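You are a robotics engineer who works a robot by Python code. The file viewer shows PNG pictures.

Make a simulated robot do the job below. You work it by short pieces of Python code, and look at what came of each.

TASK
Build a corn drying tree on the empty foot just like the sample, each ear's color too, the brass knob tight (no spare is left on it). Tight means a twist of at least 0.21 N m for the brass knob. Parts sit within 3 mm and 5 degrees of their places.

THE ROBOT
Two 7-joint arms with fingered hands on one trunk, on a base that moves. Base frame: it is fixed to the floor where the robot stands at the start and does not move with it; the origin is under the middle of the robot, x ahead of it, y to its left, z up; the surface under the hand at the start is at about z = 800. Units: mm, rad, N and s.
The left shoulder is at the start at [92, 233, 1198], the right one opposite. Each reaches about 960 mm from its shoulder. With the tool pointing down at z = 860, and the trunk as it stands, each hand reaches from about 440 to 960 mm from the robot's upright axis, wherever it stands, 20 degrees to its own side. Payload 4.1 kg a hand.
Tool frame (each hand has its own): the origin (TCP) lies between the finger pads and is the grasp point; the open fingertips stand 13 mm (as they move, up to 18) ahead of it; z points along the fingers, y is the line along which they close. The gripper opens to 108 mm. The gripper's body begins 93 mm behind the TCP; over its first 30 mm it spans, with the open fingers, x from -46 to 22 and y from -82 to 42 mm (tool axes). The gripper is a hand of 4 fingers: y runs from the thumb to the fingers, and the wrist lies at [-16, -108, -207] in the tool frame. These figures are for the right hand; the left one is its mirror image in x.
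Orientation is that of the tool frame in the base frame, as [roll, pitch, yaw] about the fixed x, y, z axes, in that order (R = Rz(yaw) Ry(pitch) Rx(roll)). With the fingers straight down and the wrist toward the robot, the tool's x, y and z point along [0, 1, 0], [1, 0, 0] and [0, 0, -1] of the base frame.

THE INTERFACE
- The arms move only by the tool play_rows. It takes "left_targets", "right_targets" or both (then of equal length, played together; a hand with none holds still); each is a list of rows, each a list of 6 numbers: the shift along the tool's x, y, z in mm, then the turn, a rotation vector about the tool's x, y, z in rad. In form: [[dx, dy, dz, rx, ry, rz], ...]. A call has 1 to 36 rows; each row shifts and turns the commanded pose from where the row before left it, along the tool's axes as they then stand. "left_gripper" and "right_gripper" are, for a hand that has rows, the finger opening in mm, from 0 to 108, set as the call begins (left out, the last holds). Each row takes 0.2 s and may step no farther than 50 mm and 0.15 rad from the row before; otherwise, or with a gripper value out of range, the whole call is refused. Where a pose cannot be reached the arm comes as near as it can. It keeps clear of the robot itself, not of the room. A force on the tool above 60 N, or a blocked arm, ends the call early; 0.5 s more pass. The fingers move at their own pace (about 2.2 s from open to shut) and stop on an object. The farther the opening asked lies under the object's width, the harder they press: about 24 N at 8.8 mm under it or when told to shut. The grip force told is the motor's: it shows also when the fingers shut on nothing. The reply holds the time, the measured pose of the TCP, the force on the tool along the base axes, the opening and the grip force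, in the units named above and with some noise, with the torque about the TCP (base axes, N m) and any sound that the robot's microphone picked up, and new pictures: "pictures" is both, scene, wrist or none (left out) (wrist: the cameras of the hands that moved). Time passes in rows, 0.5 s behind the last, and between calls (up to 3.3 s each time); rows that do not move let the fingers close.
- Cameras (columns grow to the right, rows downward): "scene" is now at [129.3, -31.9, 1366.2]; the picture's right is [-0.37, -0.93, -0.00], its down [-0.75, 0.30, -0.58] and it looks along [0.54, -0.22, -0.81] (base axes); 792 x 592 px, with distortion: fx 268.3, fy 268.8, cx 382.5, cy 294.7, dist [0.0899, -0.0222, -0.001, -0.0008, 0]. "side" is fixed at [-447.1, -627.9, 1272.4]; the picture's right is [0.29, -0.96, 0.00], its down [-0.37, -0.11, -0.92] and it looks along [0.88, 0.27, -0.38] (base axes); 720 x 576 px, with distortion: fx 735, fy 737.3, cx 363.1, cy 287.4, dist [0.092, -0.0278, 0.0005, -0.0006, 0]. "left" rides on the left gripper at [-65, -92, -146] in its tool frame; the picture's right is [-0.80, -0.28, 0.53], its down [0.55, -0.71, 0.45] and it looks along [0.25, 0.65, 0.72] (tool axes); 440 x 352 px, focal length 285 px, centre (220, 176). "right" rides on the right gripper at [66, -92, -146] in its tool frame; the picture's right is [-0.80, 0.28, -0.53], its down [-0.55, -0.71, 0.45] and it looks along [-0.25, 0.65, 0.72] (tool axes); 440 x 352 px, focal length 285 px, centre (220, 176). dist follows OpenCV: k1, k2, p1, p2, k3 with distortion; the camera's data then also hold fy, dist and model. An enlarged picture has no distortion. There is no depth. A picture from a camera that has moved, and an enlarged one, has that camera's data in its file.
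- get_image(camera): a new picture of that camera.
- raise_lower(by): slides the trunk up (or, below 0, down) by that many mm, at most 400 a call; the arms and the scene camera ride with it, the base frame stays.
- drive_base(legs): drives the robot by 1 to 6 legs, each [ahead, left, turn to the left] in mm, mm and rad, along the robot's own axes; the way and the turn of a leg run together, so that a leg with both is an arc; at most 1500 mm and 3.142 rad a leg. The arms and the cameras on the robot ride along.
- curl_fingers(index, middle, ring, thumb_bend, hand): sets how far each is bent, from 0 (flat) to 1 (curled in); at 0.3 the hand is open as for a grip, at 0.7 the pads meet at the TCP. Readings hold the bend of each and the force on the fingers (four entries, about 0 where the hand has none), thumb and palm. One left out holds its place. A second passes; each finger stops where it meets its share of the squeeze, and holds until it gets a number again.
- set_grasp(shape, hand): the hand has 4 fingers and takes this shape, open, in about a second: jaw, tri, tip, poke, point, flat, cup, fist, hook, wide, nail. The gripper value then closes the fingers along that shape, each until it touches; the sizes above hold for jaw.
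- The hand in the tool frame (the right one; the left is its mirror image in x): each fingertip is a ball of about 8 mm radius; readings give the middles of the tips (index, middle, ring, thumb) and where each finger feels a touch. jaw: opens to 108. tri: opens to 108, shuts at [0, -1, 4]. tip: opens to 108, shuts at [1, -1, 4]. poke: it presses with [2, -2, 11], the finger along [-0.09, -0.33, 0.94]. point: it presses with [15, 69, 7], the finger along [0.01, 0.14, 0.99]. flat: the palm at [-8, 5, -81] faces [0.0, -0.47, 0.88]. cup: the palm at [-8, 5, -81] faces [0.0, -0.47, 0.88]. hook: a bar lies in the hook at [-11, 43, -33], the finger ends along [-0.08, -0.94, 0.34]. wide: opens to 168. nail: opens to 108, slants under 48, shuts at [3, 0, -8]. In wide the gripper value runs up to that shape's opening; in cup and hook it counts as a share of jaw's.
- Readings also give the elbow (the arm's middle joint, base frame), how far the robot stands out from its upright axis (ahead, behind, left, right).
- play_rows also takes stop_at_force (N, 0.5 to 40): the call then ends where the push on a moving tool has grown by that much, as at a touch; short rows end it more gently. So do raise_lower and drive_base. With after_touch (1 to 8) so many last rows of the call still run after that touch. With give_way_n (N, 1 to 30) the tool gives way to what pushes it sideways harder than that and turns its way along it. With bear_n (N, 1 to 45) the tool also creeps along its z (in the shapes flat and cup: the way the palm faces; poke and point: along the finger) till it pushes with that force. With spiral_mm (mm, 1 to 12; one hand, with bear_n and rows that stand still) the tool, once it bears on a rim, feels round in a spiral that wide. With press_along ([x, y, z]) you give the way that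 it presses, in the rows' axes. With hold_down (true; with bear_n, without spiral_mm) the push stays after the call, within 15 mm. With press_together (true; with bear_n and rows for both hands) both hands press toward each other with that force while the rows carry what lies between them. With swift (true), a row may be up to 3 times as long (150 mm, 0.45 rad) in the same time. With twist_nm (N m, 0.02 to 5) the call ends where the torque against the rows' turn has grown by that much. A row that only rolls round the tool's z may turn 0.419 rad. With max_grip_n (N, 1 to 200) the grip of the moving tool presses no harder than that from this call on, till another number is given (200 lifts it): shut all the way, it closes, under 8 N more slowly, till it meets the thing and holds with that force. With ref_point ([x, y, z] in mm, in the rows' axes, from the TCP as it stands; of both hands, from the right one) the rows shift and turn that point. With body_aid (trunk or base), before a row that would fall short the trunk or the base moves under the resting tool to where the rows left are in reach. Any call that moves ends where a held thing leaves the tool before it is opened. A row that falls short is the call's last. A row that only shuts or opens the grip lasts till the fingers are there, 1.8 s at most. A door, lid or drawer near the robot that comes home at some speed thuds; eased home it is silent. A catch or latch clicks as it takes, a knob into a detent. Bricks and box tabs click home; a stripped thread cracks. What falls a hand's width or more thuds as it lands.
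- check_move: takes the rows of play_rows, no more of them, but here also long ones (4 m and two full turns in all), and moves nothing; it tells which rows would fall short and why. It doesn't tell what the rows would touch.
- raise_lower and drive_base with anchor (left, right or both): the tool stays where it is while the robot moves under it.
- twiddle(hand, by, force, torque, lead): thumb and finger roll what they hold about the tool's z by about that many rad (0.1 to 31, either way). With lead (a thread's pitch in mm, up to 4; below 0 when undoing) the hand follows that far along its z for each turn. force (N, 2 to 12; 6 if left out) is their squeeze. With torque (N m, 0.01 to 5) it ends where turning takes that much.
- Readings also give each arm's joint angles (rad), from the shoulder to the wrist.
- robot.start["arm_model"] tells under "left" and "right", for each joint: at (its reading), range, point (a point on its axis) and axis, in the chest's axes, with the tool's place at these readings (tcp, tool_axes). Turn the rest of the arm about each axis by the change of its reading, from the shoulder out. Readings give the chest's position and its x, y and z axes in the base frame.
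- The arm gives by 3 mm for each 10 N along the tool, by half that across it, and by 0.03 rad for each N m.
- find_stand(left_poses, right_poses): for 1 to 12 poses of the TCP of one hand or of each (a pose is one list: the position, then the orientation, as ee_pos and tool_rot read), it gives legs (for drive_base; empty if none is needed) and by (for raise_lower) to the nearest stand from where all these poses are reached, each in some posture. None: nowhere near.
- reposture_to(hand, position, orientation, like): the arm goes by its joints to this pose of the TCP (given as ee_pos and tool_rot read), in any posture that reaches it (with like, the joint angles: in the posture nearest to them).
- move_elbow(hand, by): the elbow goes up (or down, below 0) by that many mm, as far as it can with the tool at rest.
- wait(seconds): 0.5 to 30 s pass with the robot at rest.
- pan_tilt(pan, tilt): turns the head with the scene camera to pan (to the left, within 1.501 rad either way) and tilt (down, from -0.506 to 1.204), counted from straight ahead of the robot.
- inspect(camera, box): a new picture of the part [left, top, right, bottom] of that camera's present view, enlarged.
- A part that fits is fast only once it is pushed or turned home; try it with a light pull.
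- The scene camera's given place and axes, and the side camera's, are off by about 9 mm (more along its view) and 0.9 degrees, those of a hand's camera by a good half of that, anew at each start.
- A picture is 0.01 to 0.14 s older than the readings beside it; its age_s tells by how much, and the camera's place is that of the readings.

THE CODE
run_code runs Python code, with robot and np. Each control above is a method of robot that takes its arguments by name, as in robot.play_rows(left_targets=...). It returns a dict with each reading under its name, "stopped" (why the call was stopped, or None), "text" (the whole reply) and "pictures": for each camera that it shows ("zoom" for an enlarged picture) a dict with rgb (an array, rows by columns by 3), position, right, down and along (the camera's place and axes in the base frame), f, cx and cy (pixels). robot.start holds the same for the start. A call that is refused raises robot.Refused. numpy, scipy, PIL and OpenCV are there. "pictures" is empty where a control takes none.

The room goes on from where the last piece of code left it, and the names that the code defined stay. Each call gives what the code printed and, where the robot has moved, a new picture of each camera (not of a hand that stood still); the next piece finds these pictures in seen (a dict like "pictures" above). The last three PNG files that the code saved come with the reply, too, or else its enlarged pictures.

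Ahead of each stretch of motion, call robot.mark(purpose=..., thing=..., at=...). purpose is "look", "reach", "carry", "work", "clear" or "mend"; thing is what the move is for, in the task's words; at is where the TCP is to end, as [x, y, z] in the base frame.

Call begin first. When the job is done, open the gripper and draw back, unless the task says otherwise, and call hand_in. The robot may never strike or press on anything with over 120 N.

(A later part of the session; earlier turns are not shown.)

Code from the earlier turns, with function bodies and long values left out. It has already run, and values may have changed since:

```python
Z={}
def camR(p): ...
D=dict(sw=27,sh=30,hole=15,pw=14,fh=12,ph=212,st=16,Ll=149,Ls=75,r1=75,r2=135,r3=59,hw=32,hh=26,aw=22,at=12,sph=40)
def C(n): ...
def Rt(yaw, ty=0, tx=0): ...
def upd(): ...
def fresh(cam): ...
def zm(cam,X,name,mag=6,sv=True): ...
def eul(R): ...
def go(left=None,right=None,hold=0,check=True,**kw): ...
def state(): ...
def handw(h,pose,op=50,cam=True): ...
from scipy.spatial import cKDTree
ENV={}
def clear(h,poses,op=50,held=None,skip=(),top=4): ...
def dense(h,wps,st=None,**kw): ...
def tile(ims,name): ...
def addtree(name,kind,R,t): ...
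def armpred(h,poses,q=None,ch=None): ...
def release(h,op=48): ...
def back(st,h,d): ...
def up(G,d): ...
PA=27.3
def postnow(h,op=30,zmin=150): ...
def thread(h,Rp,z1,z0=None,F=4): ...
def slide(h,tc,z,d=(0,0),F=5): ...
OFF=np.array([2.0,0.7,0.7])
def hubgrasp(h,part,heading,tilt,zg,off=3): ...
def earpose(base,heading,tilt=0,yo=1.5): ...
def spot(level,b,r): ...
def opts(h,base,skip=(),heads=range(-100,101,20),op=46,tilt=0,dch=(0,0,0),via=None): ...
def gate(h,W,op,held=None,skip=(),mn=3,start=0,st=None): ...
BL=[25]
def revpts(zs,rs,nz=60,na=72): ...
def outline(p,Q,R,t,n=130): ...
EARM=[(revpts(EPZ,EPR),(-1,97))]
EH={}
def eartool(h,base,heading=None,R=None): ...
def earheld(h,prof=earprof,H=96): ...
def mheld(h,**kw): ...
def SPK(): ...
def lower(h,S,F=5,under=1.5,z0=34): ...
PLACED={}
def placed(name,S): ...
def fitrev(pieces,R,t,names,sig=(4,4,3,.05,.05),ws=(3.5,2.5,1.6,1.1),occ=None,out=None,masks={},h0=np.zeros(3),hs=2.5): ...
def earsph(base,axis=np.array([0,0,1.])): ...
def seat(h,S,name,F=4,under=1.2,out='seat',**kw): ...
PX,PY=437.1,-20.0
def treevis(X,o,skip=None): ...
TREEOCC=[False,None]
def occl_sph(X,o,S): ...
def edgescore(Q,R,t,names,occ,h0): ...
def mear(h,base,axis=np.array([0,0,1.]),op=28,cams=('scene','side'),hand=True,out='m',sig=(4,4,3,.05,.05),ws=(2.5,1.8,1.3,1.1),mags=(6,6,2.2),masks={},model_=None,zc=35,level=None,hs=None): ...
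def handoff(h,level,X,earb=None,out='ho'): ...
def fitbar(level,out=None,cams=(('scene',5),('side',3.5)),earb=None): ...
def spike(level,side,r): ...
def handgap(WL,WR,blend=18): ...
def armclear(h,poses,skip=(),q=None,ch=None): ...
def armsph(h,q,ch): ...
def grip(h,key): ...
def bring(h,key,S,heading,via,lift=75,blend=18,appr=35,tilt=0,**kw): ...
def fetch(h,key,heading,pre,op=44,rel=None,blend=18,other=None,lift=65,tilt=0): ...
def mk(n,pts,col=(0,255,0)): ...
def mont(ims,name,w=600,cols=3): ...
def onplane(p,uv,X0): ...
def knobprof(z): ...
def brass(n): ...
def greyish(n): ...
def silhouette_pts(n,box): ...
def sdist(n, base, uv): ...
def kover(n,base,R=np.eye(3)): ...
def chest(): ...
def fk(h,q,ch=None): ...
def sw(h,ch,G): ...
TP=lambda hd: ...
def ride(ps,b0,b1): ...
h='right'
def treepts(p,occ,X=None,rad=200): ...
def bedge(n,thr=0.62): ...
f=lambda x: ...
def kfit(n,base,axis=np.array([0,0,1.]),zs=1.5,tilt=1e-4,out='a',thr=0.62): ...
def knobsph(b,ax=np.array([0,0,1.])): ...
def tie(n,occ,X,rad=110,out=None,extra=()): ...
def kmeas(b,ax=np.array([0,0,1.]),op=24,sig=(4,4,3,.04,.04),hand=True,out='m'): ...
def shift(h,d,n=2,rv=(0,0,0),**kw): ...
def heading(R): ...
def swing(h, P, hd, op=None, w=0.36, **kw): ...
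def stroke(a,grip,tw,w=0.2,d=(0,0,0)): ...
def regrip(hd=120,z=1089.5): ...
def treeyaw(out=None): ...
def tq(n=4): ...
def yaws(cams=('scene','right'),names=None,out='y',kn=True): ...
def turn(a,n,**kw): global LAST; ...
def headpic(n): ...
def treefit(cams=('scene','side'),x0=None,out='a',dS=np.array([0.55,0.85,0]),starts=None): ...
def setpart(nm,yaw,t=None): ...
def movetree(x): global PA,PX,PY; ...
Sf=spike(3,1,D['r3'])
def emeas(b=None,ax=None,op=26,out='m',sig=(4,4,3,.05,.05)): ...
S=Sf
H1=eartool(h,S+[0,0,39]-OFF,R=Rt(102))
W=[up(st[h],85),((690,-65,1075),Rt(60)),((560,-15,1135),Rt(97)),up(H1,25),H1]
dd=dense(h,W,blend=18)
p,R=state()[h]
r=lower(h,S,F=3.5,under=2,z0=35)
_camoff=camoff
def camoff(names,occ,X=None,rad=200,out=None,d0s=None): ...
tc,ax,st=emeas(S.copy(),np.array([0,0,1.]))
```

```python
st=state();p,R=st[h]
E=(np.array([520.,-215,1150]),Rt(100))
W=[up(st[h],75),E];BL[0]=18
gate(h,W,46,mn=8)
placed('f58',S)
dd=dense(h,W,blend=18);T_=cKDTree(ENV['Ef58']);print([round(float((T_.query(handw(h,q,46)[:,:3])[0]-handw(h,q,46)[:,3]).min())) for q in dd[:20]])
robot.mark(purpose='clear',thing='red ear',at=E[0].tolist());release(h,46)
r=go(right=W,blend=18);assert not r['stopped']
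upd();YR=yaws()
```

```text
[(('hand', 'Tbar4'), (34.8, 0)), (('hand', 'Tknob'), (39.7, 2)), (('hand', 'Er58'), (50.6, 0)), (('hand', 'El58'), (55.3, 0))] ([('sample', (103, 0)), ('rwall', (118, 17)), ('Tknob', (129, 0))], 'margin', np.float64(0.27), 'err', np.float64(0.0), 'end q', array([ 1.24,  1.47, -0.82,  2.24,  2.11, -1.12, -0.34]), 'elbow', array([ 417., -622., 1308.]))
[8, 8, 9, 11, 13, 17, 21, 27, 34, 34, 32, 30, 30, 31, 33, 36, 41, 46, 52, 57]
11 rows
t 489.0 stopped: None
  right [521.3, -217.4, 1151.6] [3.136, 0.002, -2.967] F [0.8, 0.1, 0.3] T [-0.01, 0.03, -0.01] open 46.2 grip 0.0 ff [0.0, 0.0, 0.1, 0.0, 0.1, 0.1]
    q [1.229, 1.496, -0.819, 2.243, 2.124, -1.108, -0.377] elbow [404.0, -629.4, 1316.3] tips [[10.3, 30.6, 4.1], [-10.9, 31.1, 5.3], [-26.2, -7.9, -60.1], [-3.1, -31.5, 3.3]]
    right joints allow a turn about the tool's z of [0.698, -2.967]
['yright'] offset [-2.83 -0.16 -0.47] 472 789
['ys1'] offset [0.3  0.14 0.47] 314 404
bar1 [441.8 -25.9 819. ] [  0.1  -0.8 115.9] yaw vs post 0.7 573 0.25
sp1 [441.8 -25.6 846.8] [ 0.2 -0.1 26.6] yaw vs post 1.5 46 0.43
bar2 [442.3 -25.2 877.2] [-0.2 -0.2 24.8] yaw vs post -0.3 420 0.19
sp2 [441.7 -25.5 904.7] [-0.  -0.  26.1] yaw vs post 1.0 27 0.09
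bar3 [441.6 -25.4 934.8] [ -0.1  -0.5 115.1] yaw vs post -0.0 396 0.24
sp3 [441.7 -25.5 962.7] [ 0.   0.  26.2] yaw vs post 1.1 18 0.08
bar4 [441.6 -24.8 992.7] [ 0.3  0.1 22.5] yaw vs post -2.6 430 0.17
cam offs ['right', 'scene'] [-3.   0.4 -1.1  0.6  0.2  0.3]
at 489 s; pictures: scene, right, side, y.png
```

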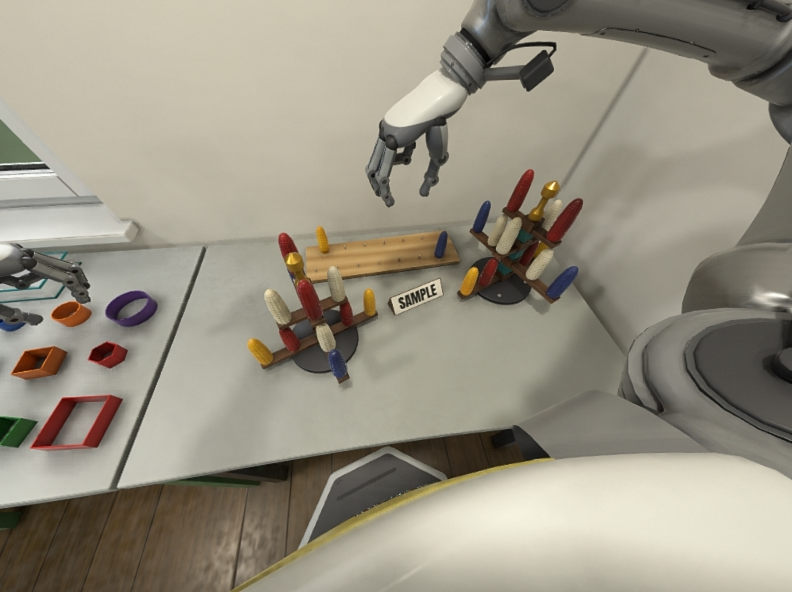

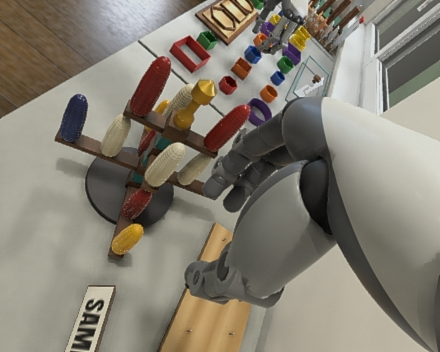

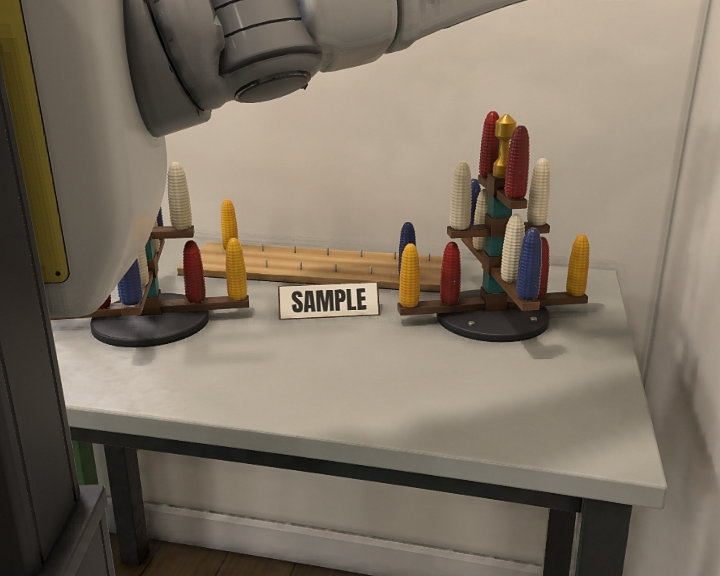

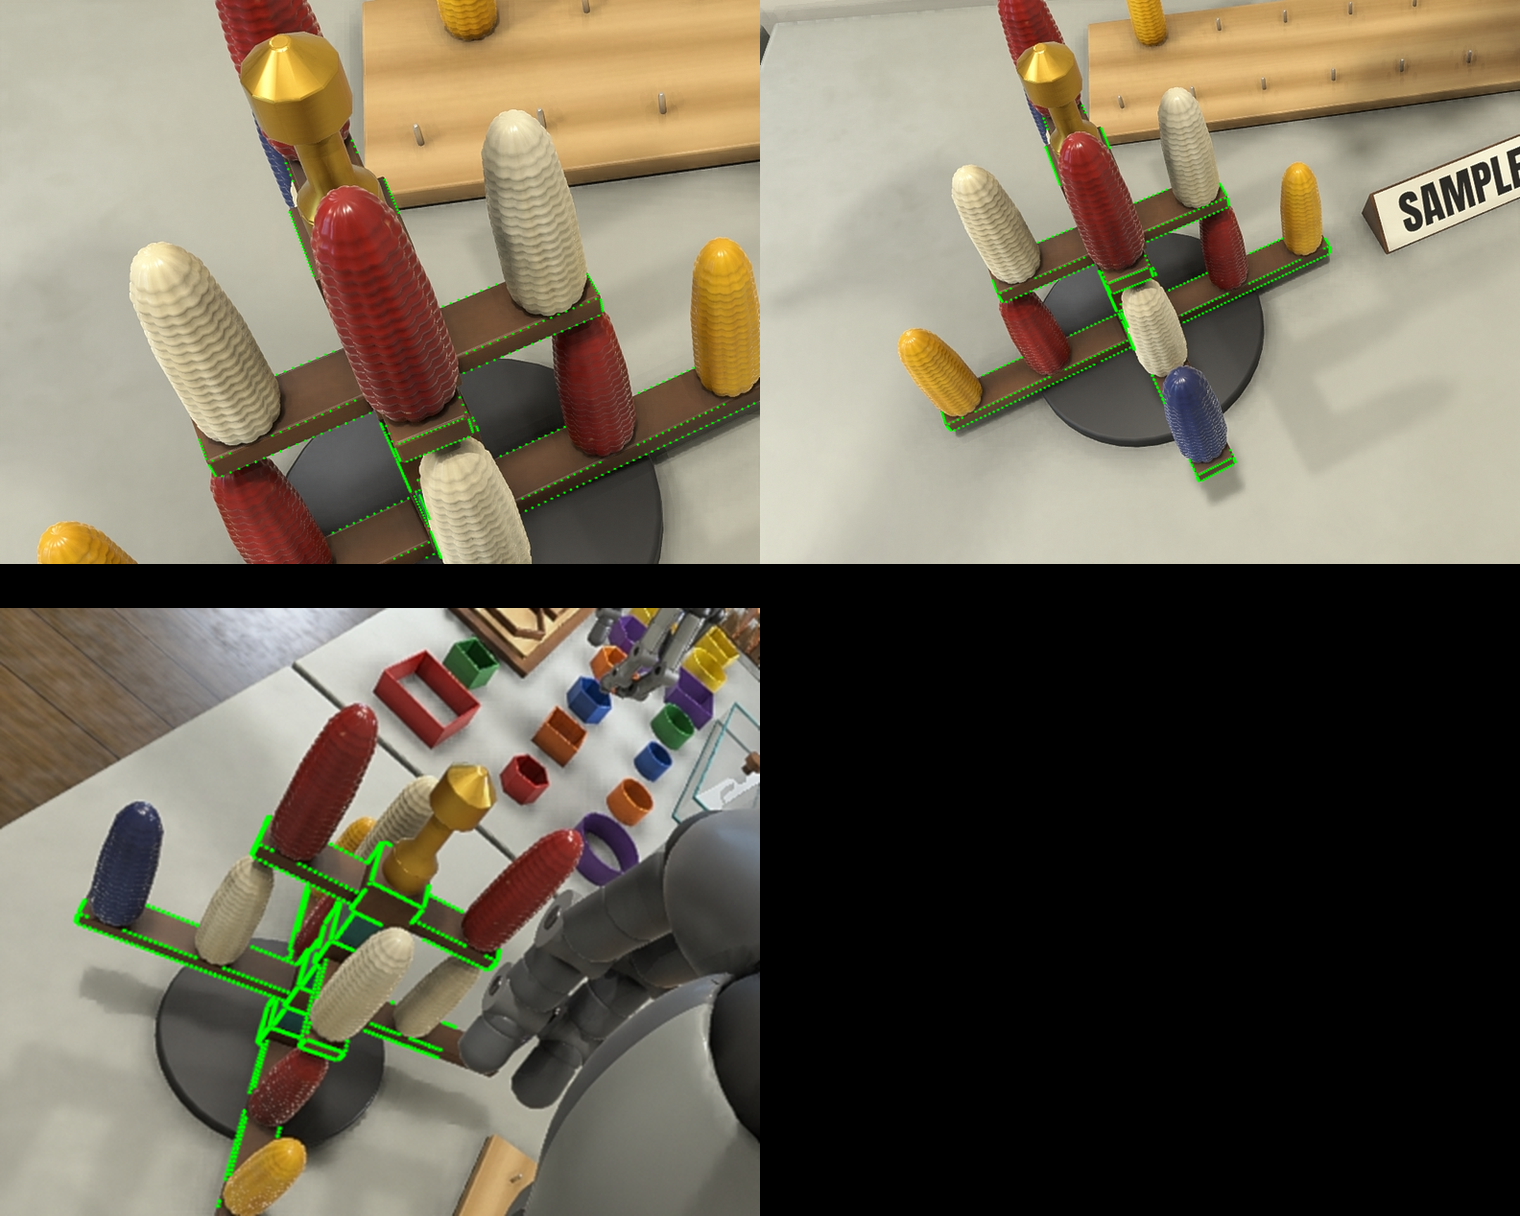

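```python
st=state()
for nm in('bar1','bar2','bar3','bar4'):
    R_,t_=YR[nm];setpart(nm,eul(R_)[2])
print(list(PLACED))
lev={'r68':0,'r130':0,'l68':0,'l130':0,'f130':1,'f68':1,'n68':1,'n130':1,'l58':2,'r58':2,'n58':3,'f58':3}
for k,l in lev.items():
    s=1 if k[0] in'lf' else -1;rr={'68':D['r1'],'130':D['r2'],'58':D['r3']}[k[1:]];placed(k,spike(l,s,rr))
oh=np.concatenate([handw(a,st[a],46,False)+[0,0,0,2] for a in st]);kn=knobsph(np.array([PX,PY,1020.]))
allE=np.concatenate([earsph(b) for b in PLACED.values()]+[kn]);OFFS={}
for c,m in(('scene',3.5),('right',1.6)):
    fresh(c);zm(c,np.array([PX,PY,930.]),'v'+c,m,False);OFFS[c]=camoff(['v'+c],np.r_[oh,allE],np.array([PX,PY,930.]),230)
for k,b in PLACED.items():
    names=[]
    for c,m in(('scene',7),('right',4)):
        zm(c,b+[0,0,45],'e'+c,m,False);Z['e'+c]['position']=np.array(Z['e'+c]['position'])-OFFS[c];names.append('e'+c)
    occ=np.concatenate([earsph(x) for j,x in PLACED.items() if j!=k]+[kn,oh]);TREEOCC[:]=[True,None]
    try:Rc,tc,info=fitrev(EARM,np.eye(3),b,names,sig=(2,2,3,.04,.04),ws=(2.5,1.8,1.3,1.1),occ=occ,hs=0.3)
    except Exception as e:print(k,'no fit',e);continue
    finally:TREEOCC[:]=[False,None]
    a=np.radians(PA+(90 if lev[k] in(0,2) else 0));s=1 if k[0] in'lf' else -1;rr={'68':D['r1'],'130':D['r2'],'58':D['r3']}[k[1:]]
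    nom=np.array([PX+s*rr*np.cos(a),PY+s*rr*np.sin(a),b[2]])
    print(k,'off spike',(tc-b).round(1),'off ideal',(tc-nom).round(1),'lean',np.degrees(Rc[:2,2]).round(1),[info.get(n,(0,))[0] for n in names],info['sd'])
zm('scene',np.array([PX,PY,1085.]),'kf1',16,False)
zm('scene',np.array([PX,PY,955.]),'f1',3.3,False);zm('scene',np.array([603,-517,965.]),'f2',3.6,False);zm('right',np.array([PX,PY,950.]),'f3',1.7,False)
fresh('left');zm('left',np.array([PX,PY,900.]),'f4',1.7,False);fresh('side');zm('side',np.array([603,-517,950.]),'f5',2.3,False)
mont([Z[n]['rgb'] for n in('f1','f2','f3','f5','f4','kf1')],'a.png',w=780,cols=2)
```

```text
['r68', 'r130', 'l68', 'l130', 'f130', 'f68', 'n68', 'n130', 'l58', 'r58', 'n58', 'f58']
['vscene'] offset [0.62 0.36 0.15] 428 590
['vright'] offset [-2.94  0.04 -0.61] 553 941
r68 off spike [ 0.8  0.6 -0.7] off ideal [ 1.6  1.  -0.7] lean [-0. -0.] [90, 107] [0.29, 0.17, 0.53]
r130 off spike [-0.1 -0.  -0.9] off ideal [ 1.4  0.7 -0.9] lean [-0.2  0. ] [118, 130] [0.3, 0.12, 0.45]
l68 off spike [0.3 0.  0.1] off ideal [-0.5 -0.4  0.1] lean [0.6 0.2] [106, 42] [0.35, 0.27, 0.61]
l130 off spike [ 1.7  1.6 -1.2] off ideal [ 0.2  0.8 -1.2] lean [-0.1 -0.3] [119, 30] [0.35, 0.32, 0.51]
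f130 off spike [-0.3  0.6 -0.1] off ideal [ 0.5  0.  -0.1] lean [ 0.3 -0.4] [24, 0] [1.73, 0.94, 2.8]
f68 off spike [0.2 0.2 0.3] off ideal [ 0.8 -0.   0.3] lean [ 0.  -1.3] [0, 87] [0.37, 1.47, 1.89]
n68 off spike [ 0.2  0.4 -0.4] off ideal [ 0.5  0.9 -0.4] lean [-0.  -0.2] [97, 115] [0.24, 0.17, 0.44]
n130 off spike [ 1.   0.2 -1.1] off ideal [ 1.1  1.1 -1.1] lean [-0.3  0.4] [130, 116] [0.21, 0.15, 0.4]
l58 off spike [ 0.8 -0.3 -0.3] off ideal [ 1.  -0.2 -0.3] lean [0.2 0. ] [130, 49] [0.33, 0.23, 0.41]
r58 off spike [-0.2 -0.8 -0.2] off ideal [-0.2 -0.7 -0.2] lean [-0.2 -0.1] [130, 129] [0.28, 0.14, 0.34]
n58 off spike [0.7 0.3 0.1] off ideal [-0.4  3.1  0.1] lean [-0.  -0.4] [130, 121] [0.24, 0.17, 0.31]
f58 off spike [-0.1  0.5 -0.3] off ideal [ 1.  -1.5 -0.3] lean [ 0.2 -0.1] [70, 75] [0.35, 0.47, 0.33]
at 489 s; pictures: a.png
```

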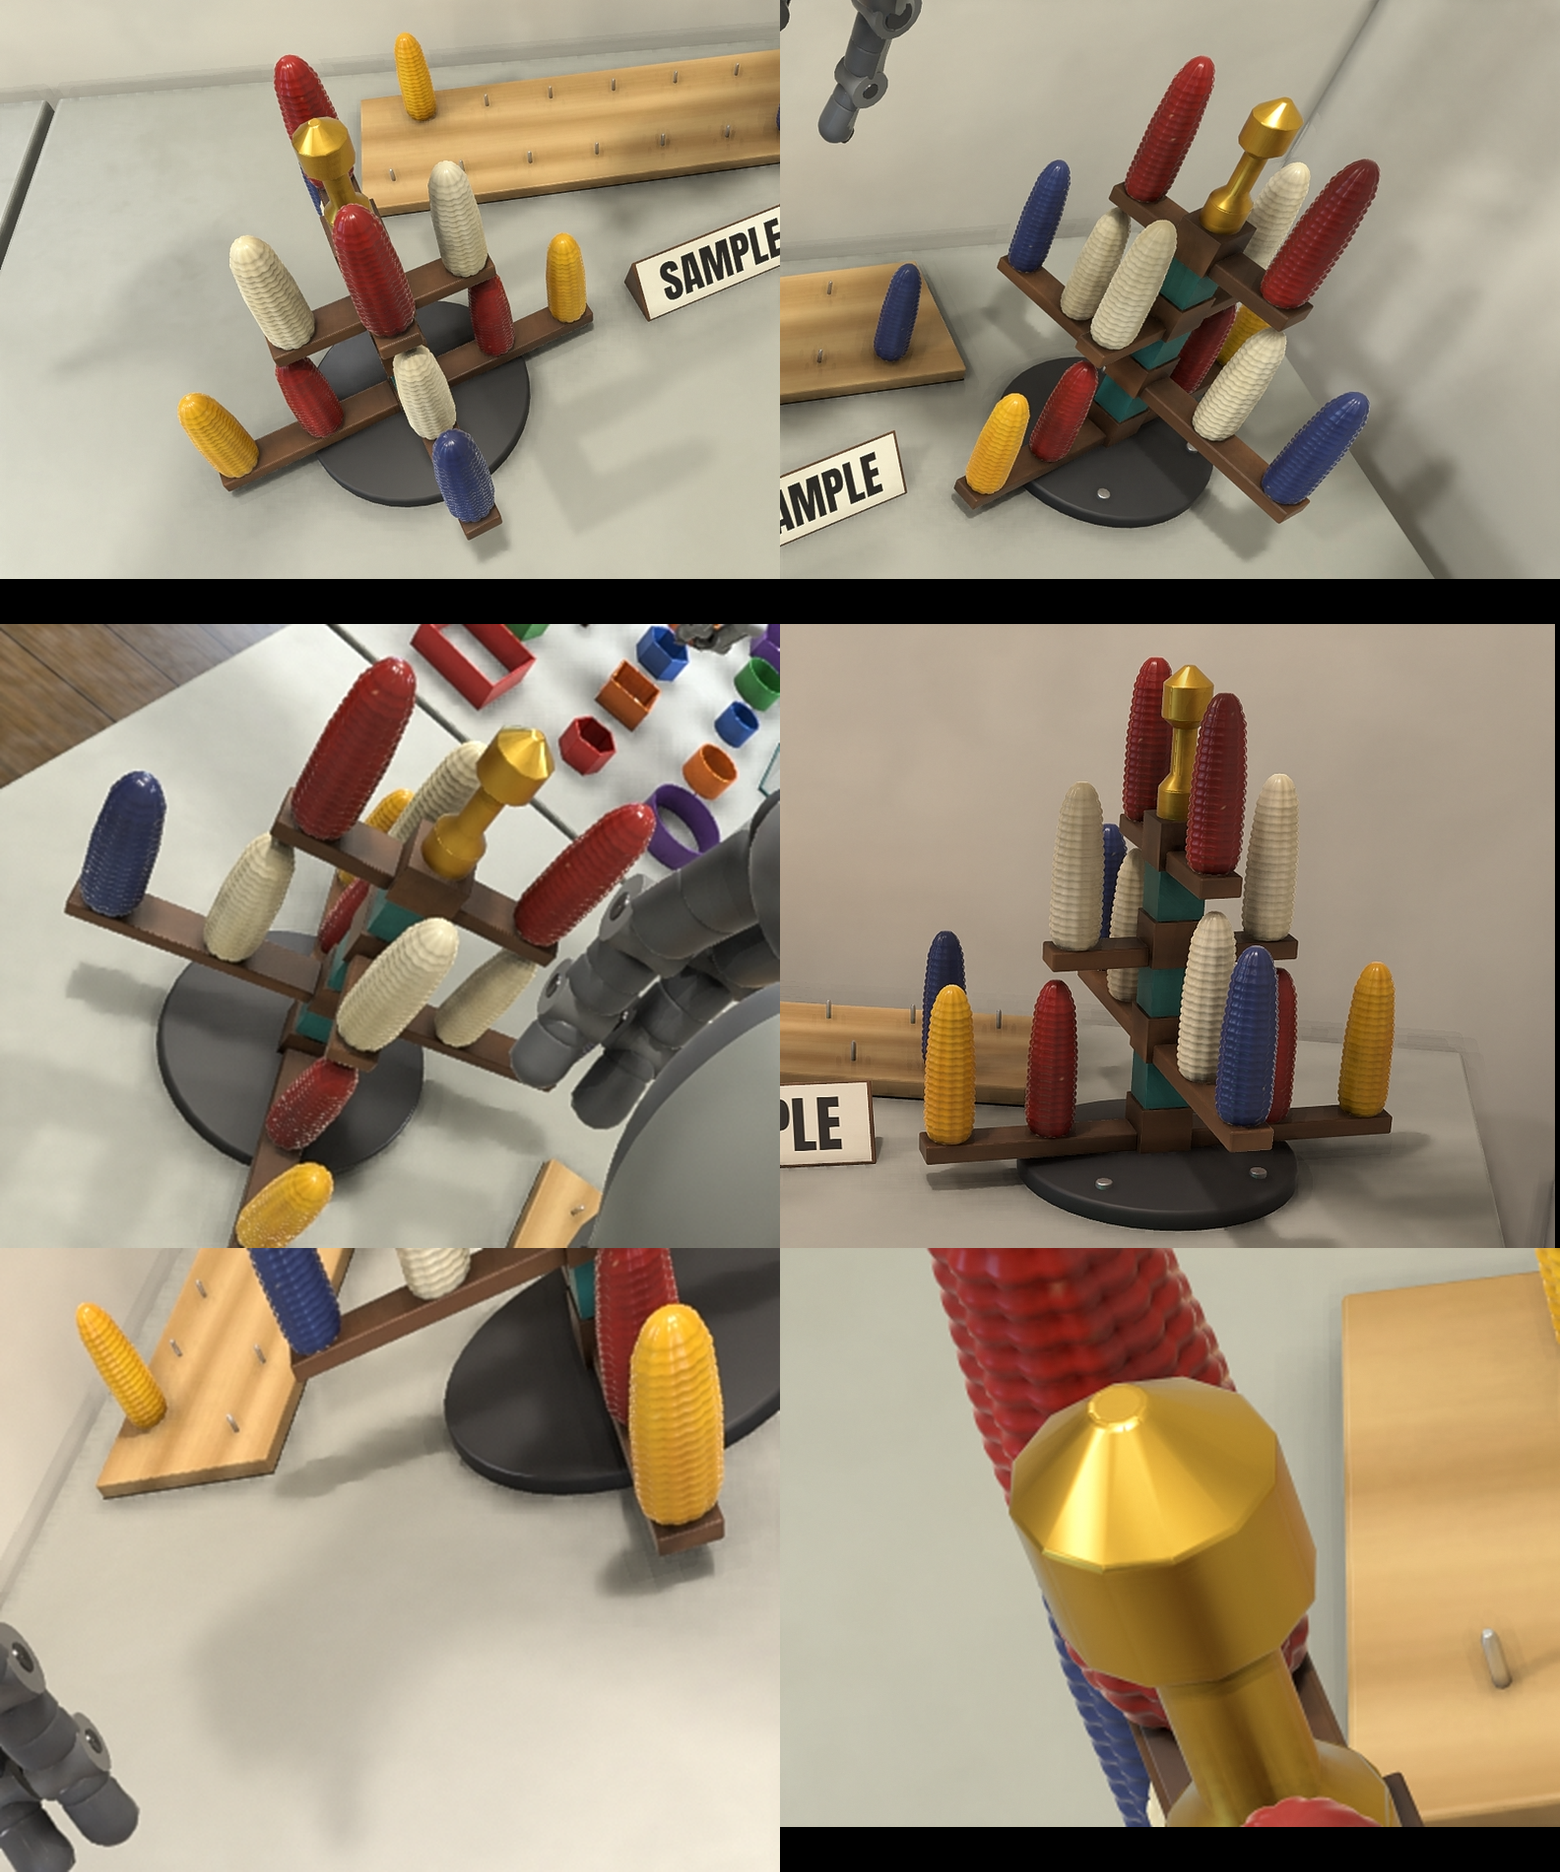

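Request:
hand_in()

```text
Handed in.
```

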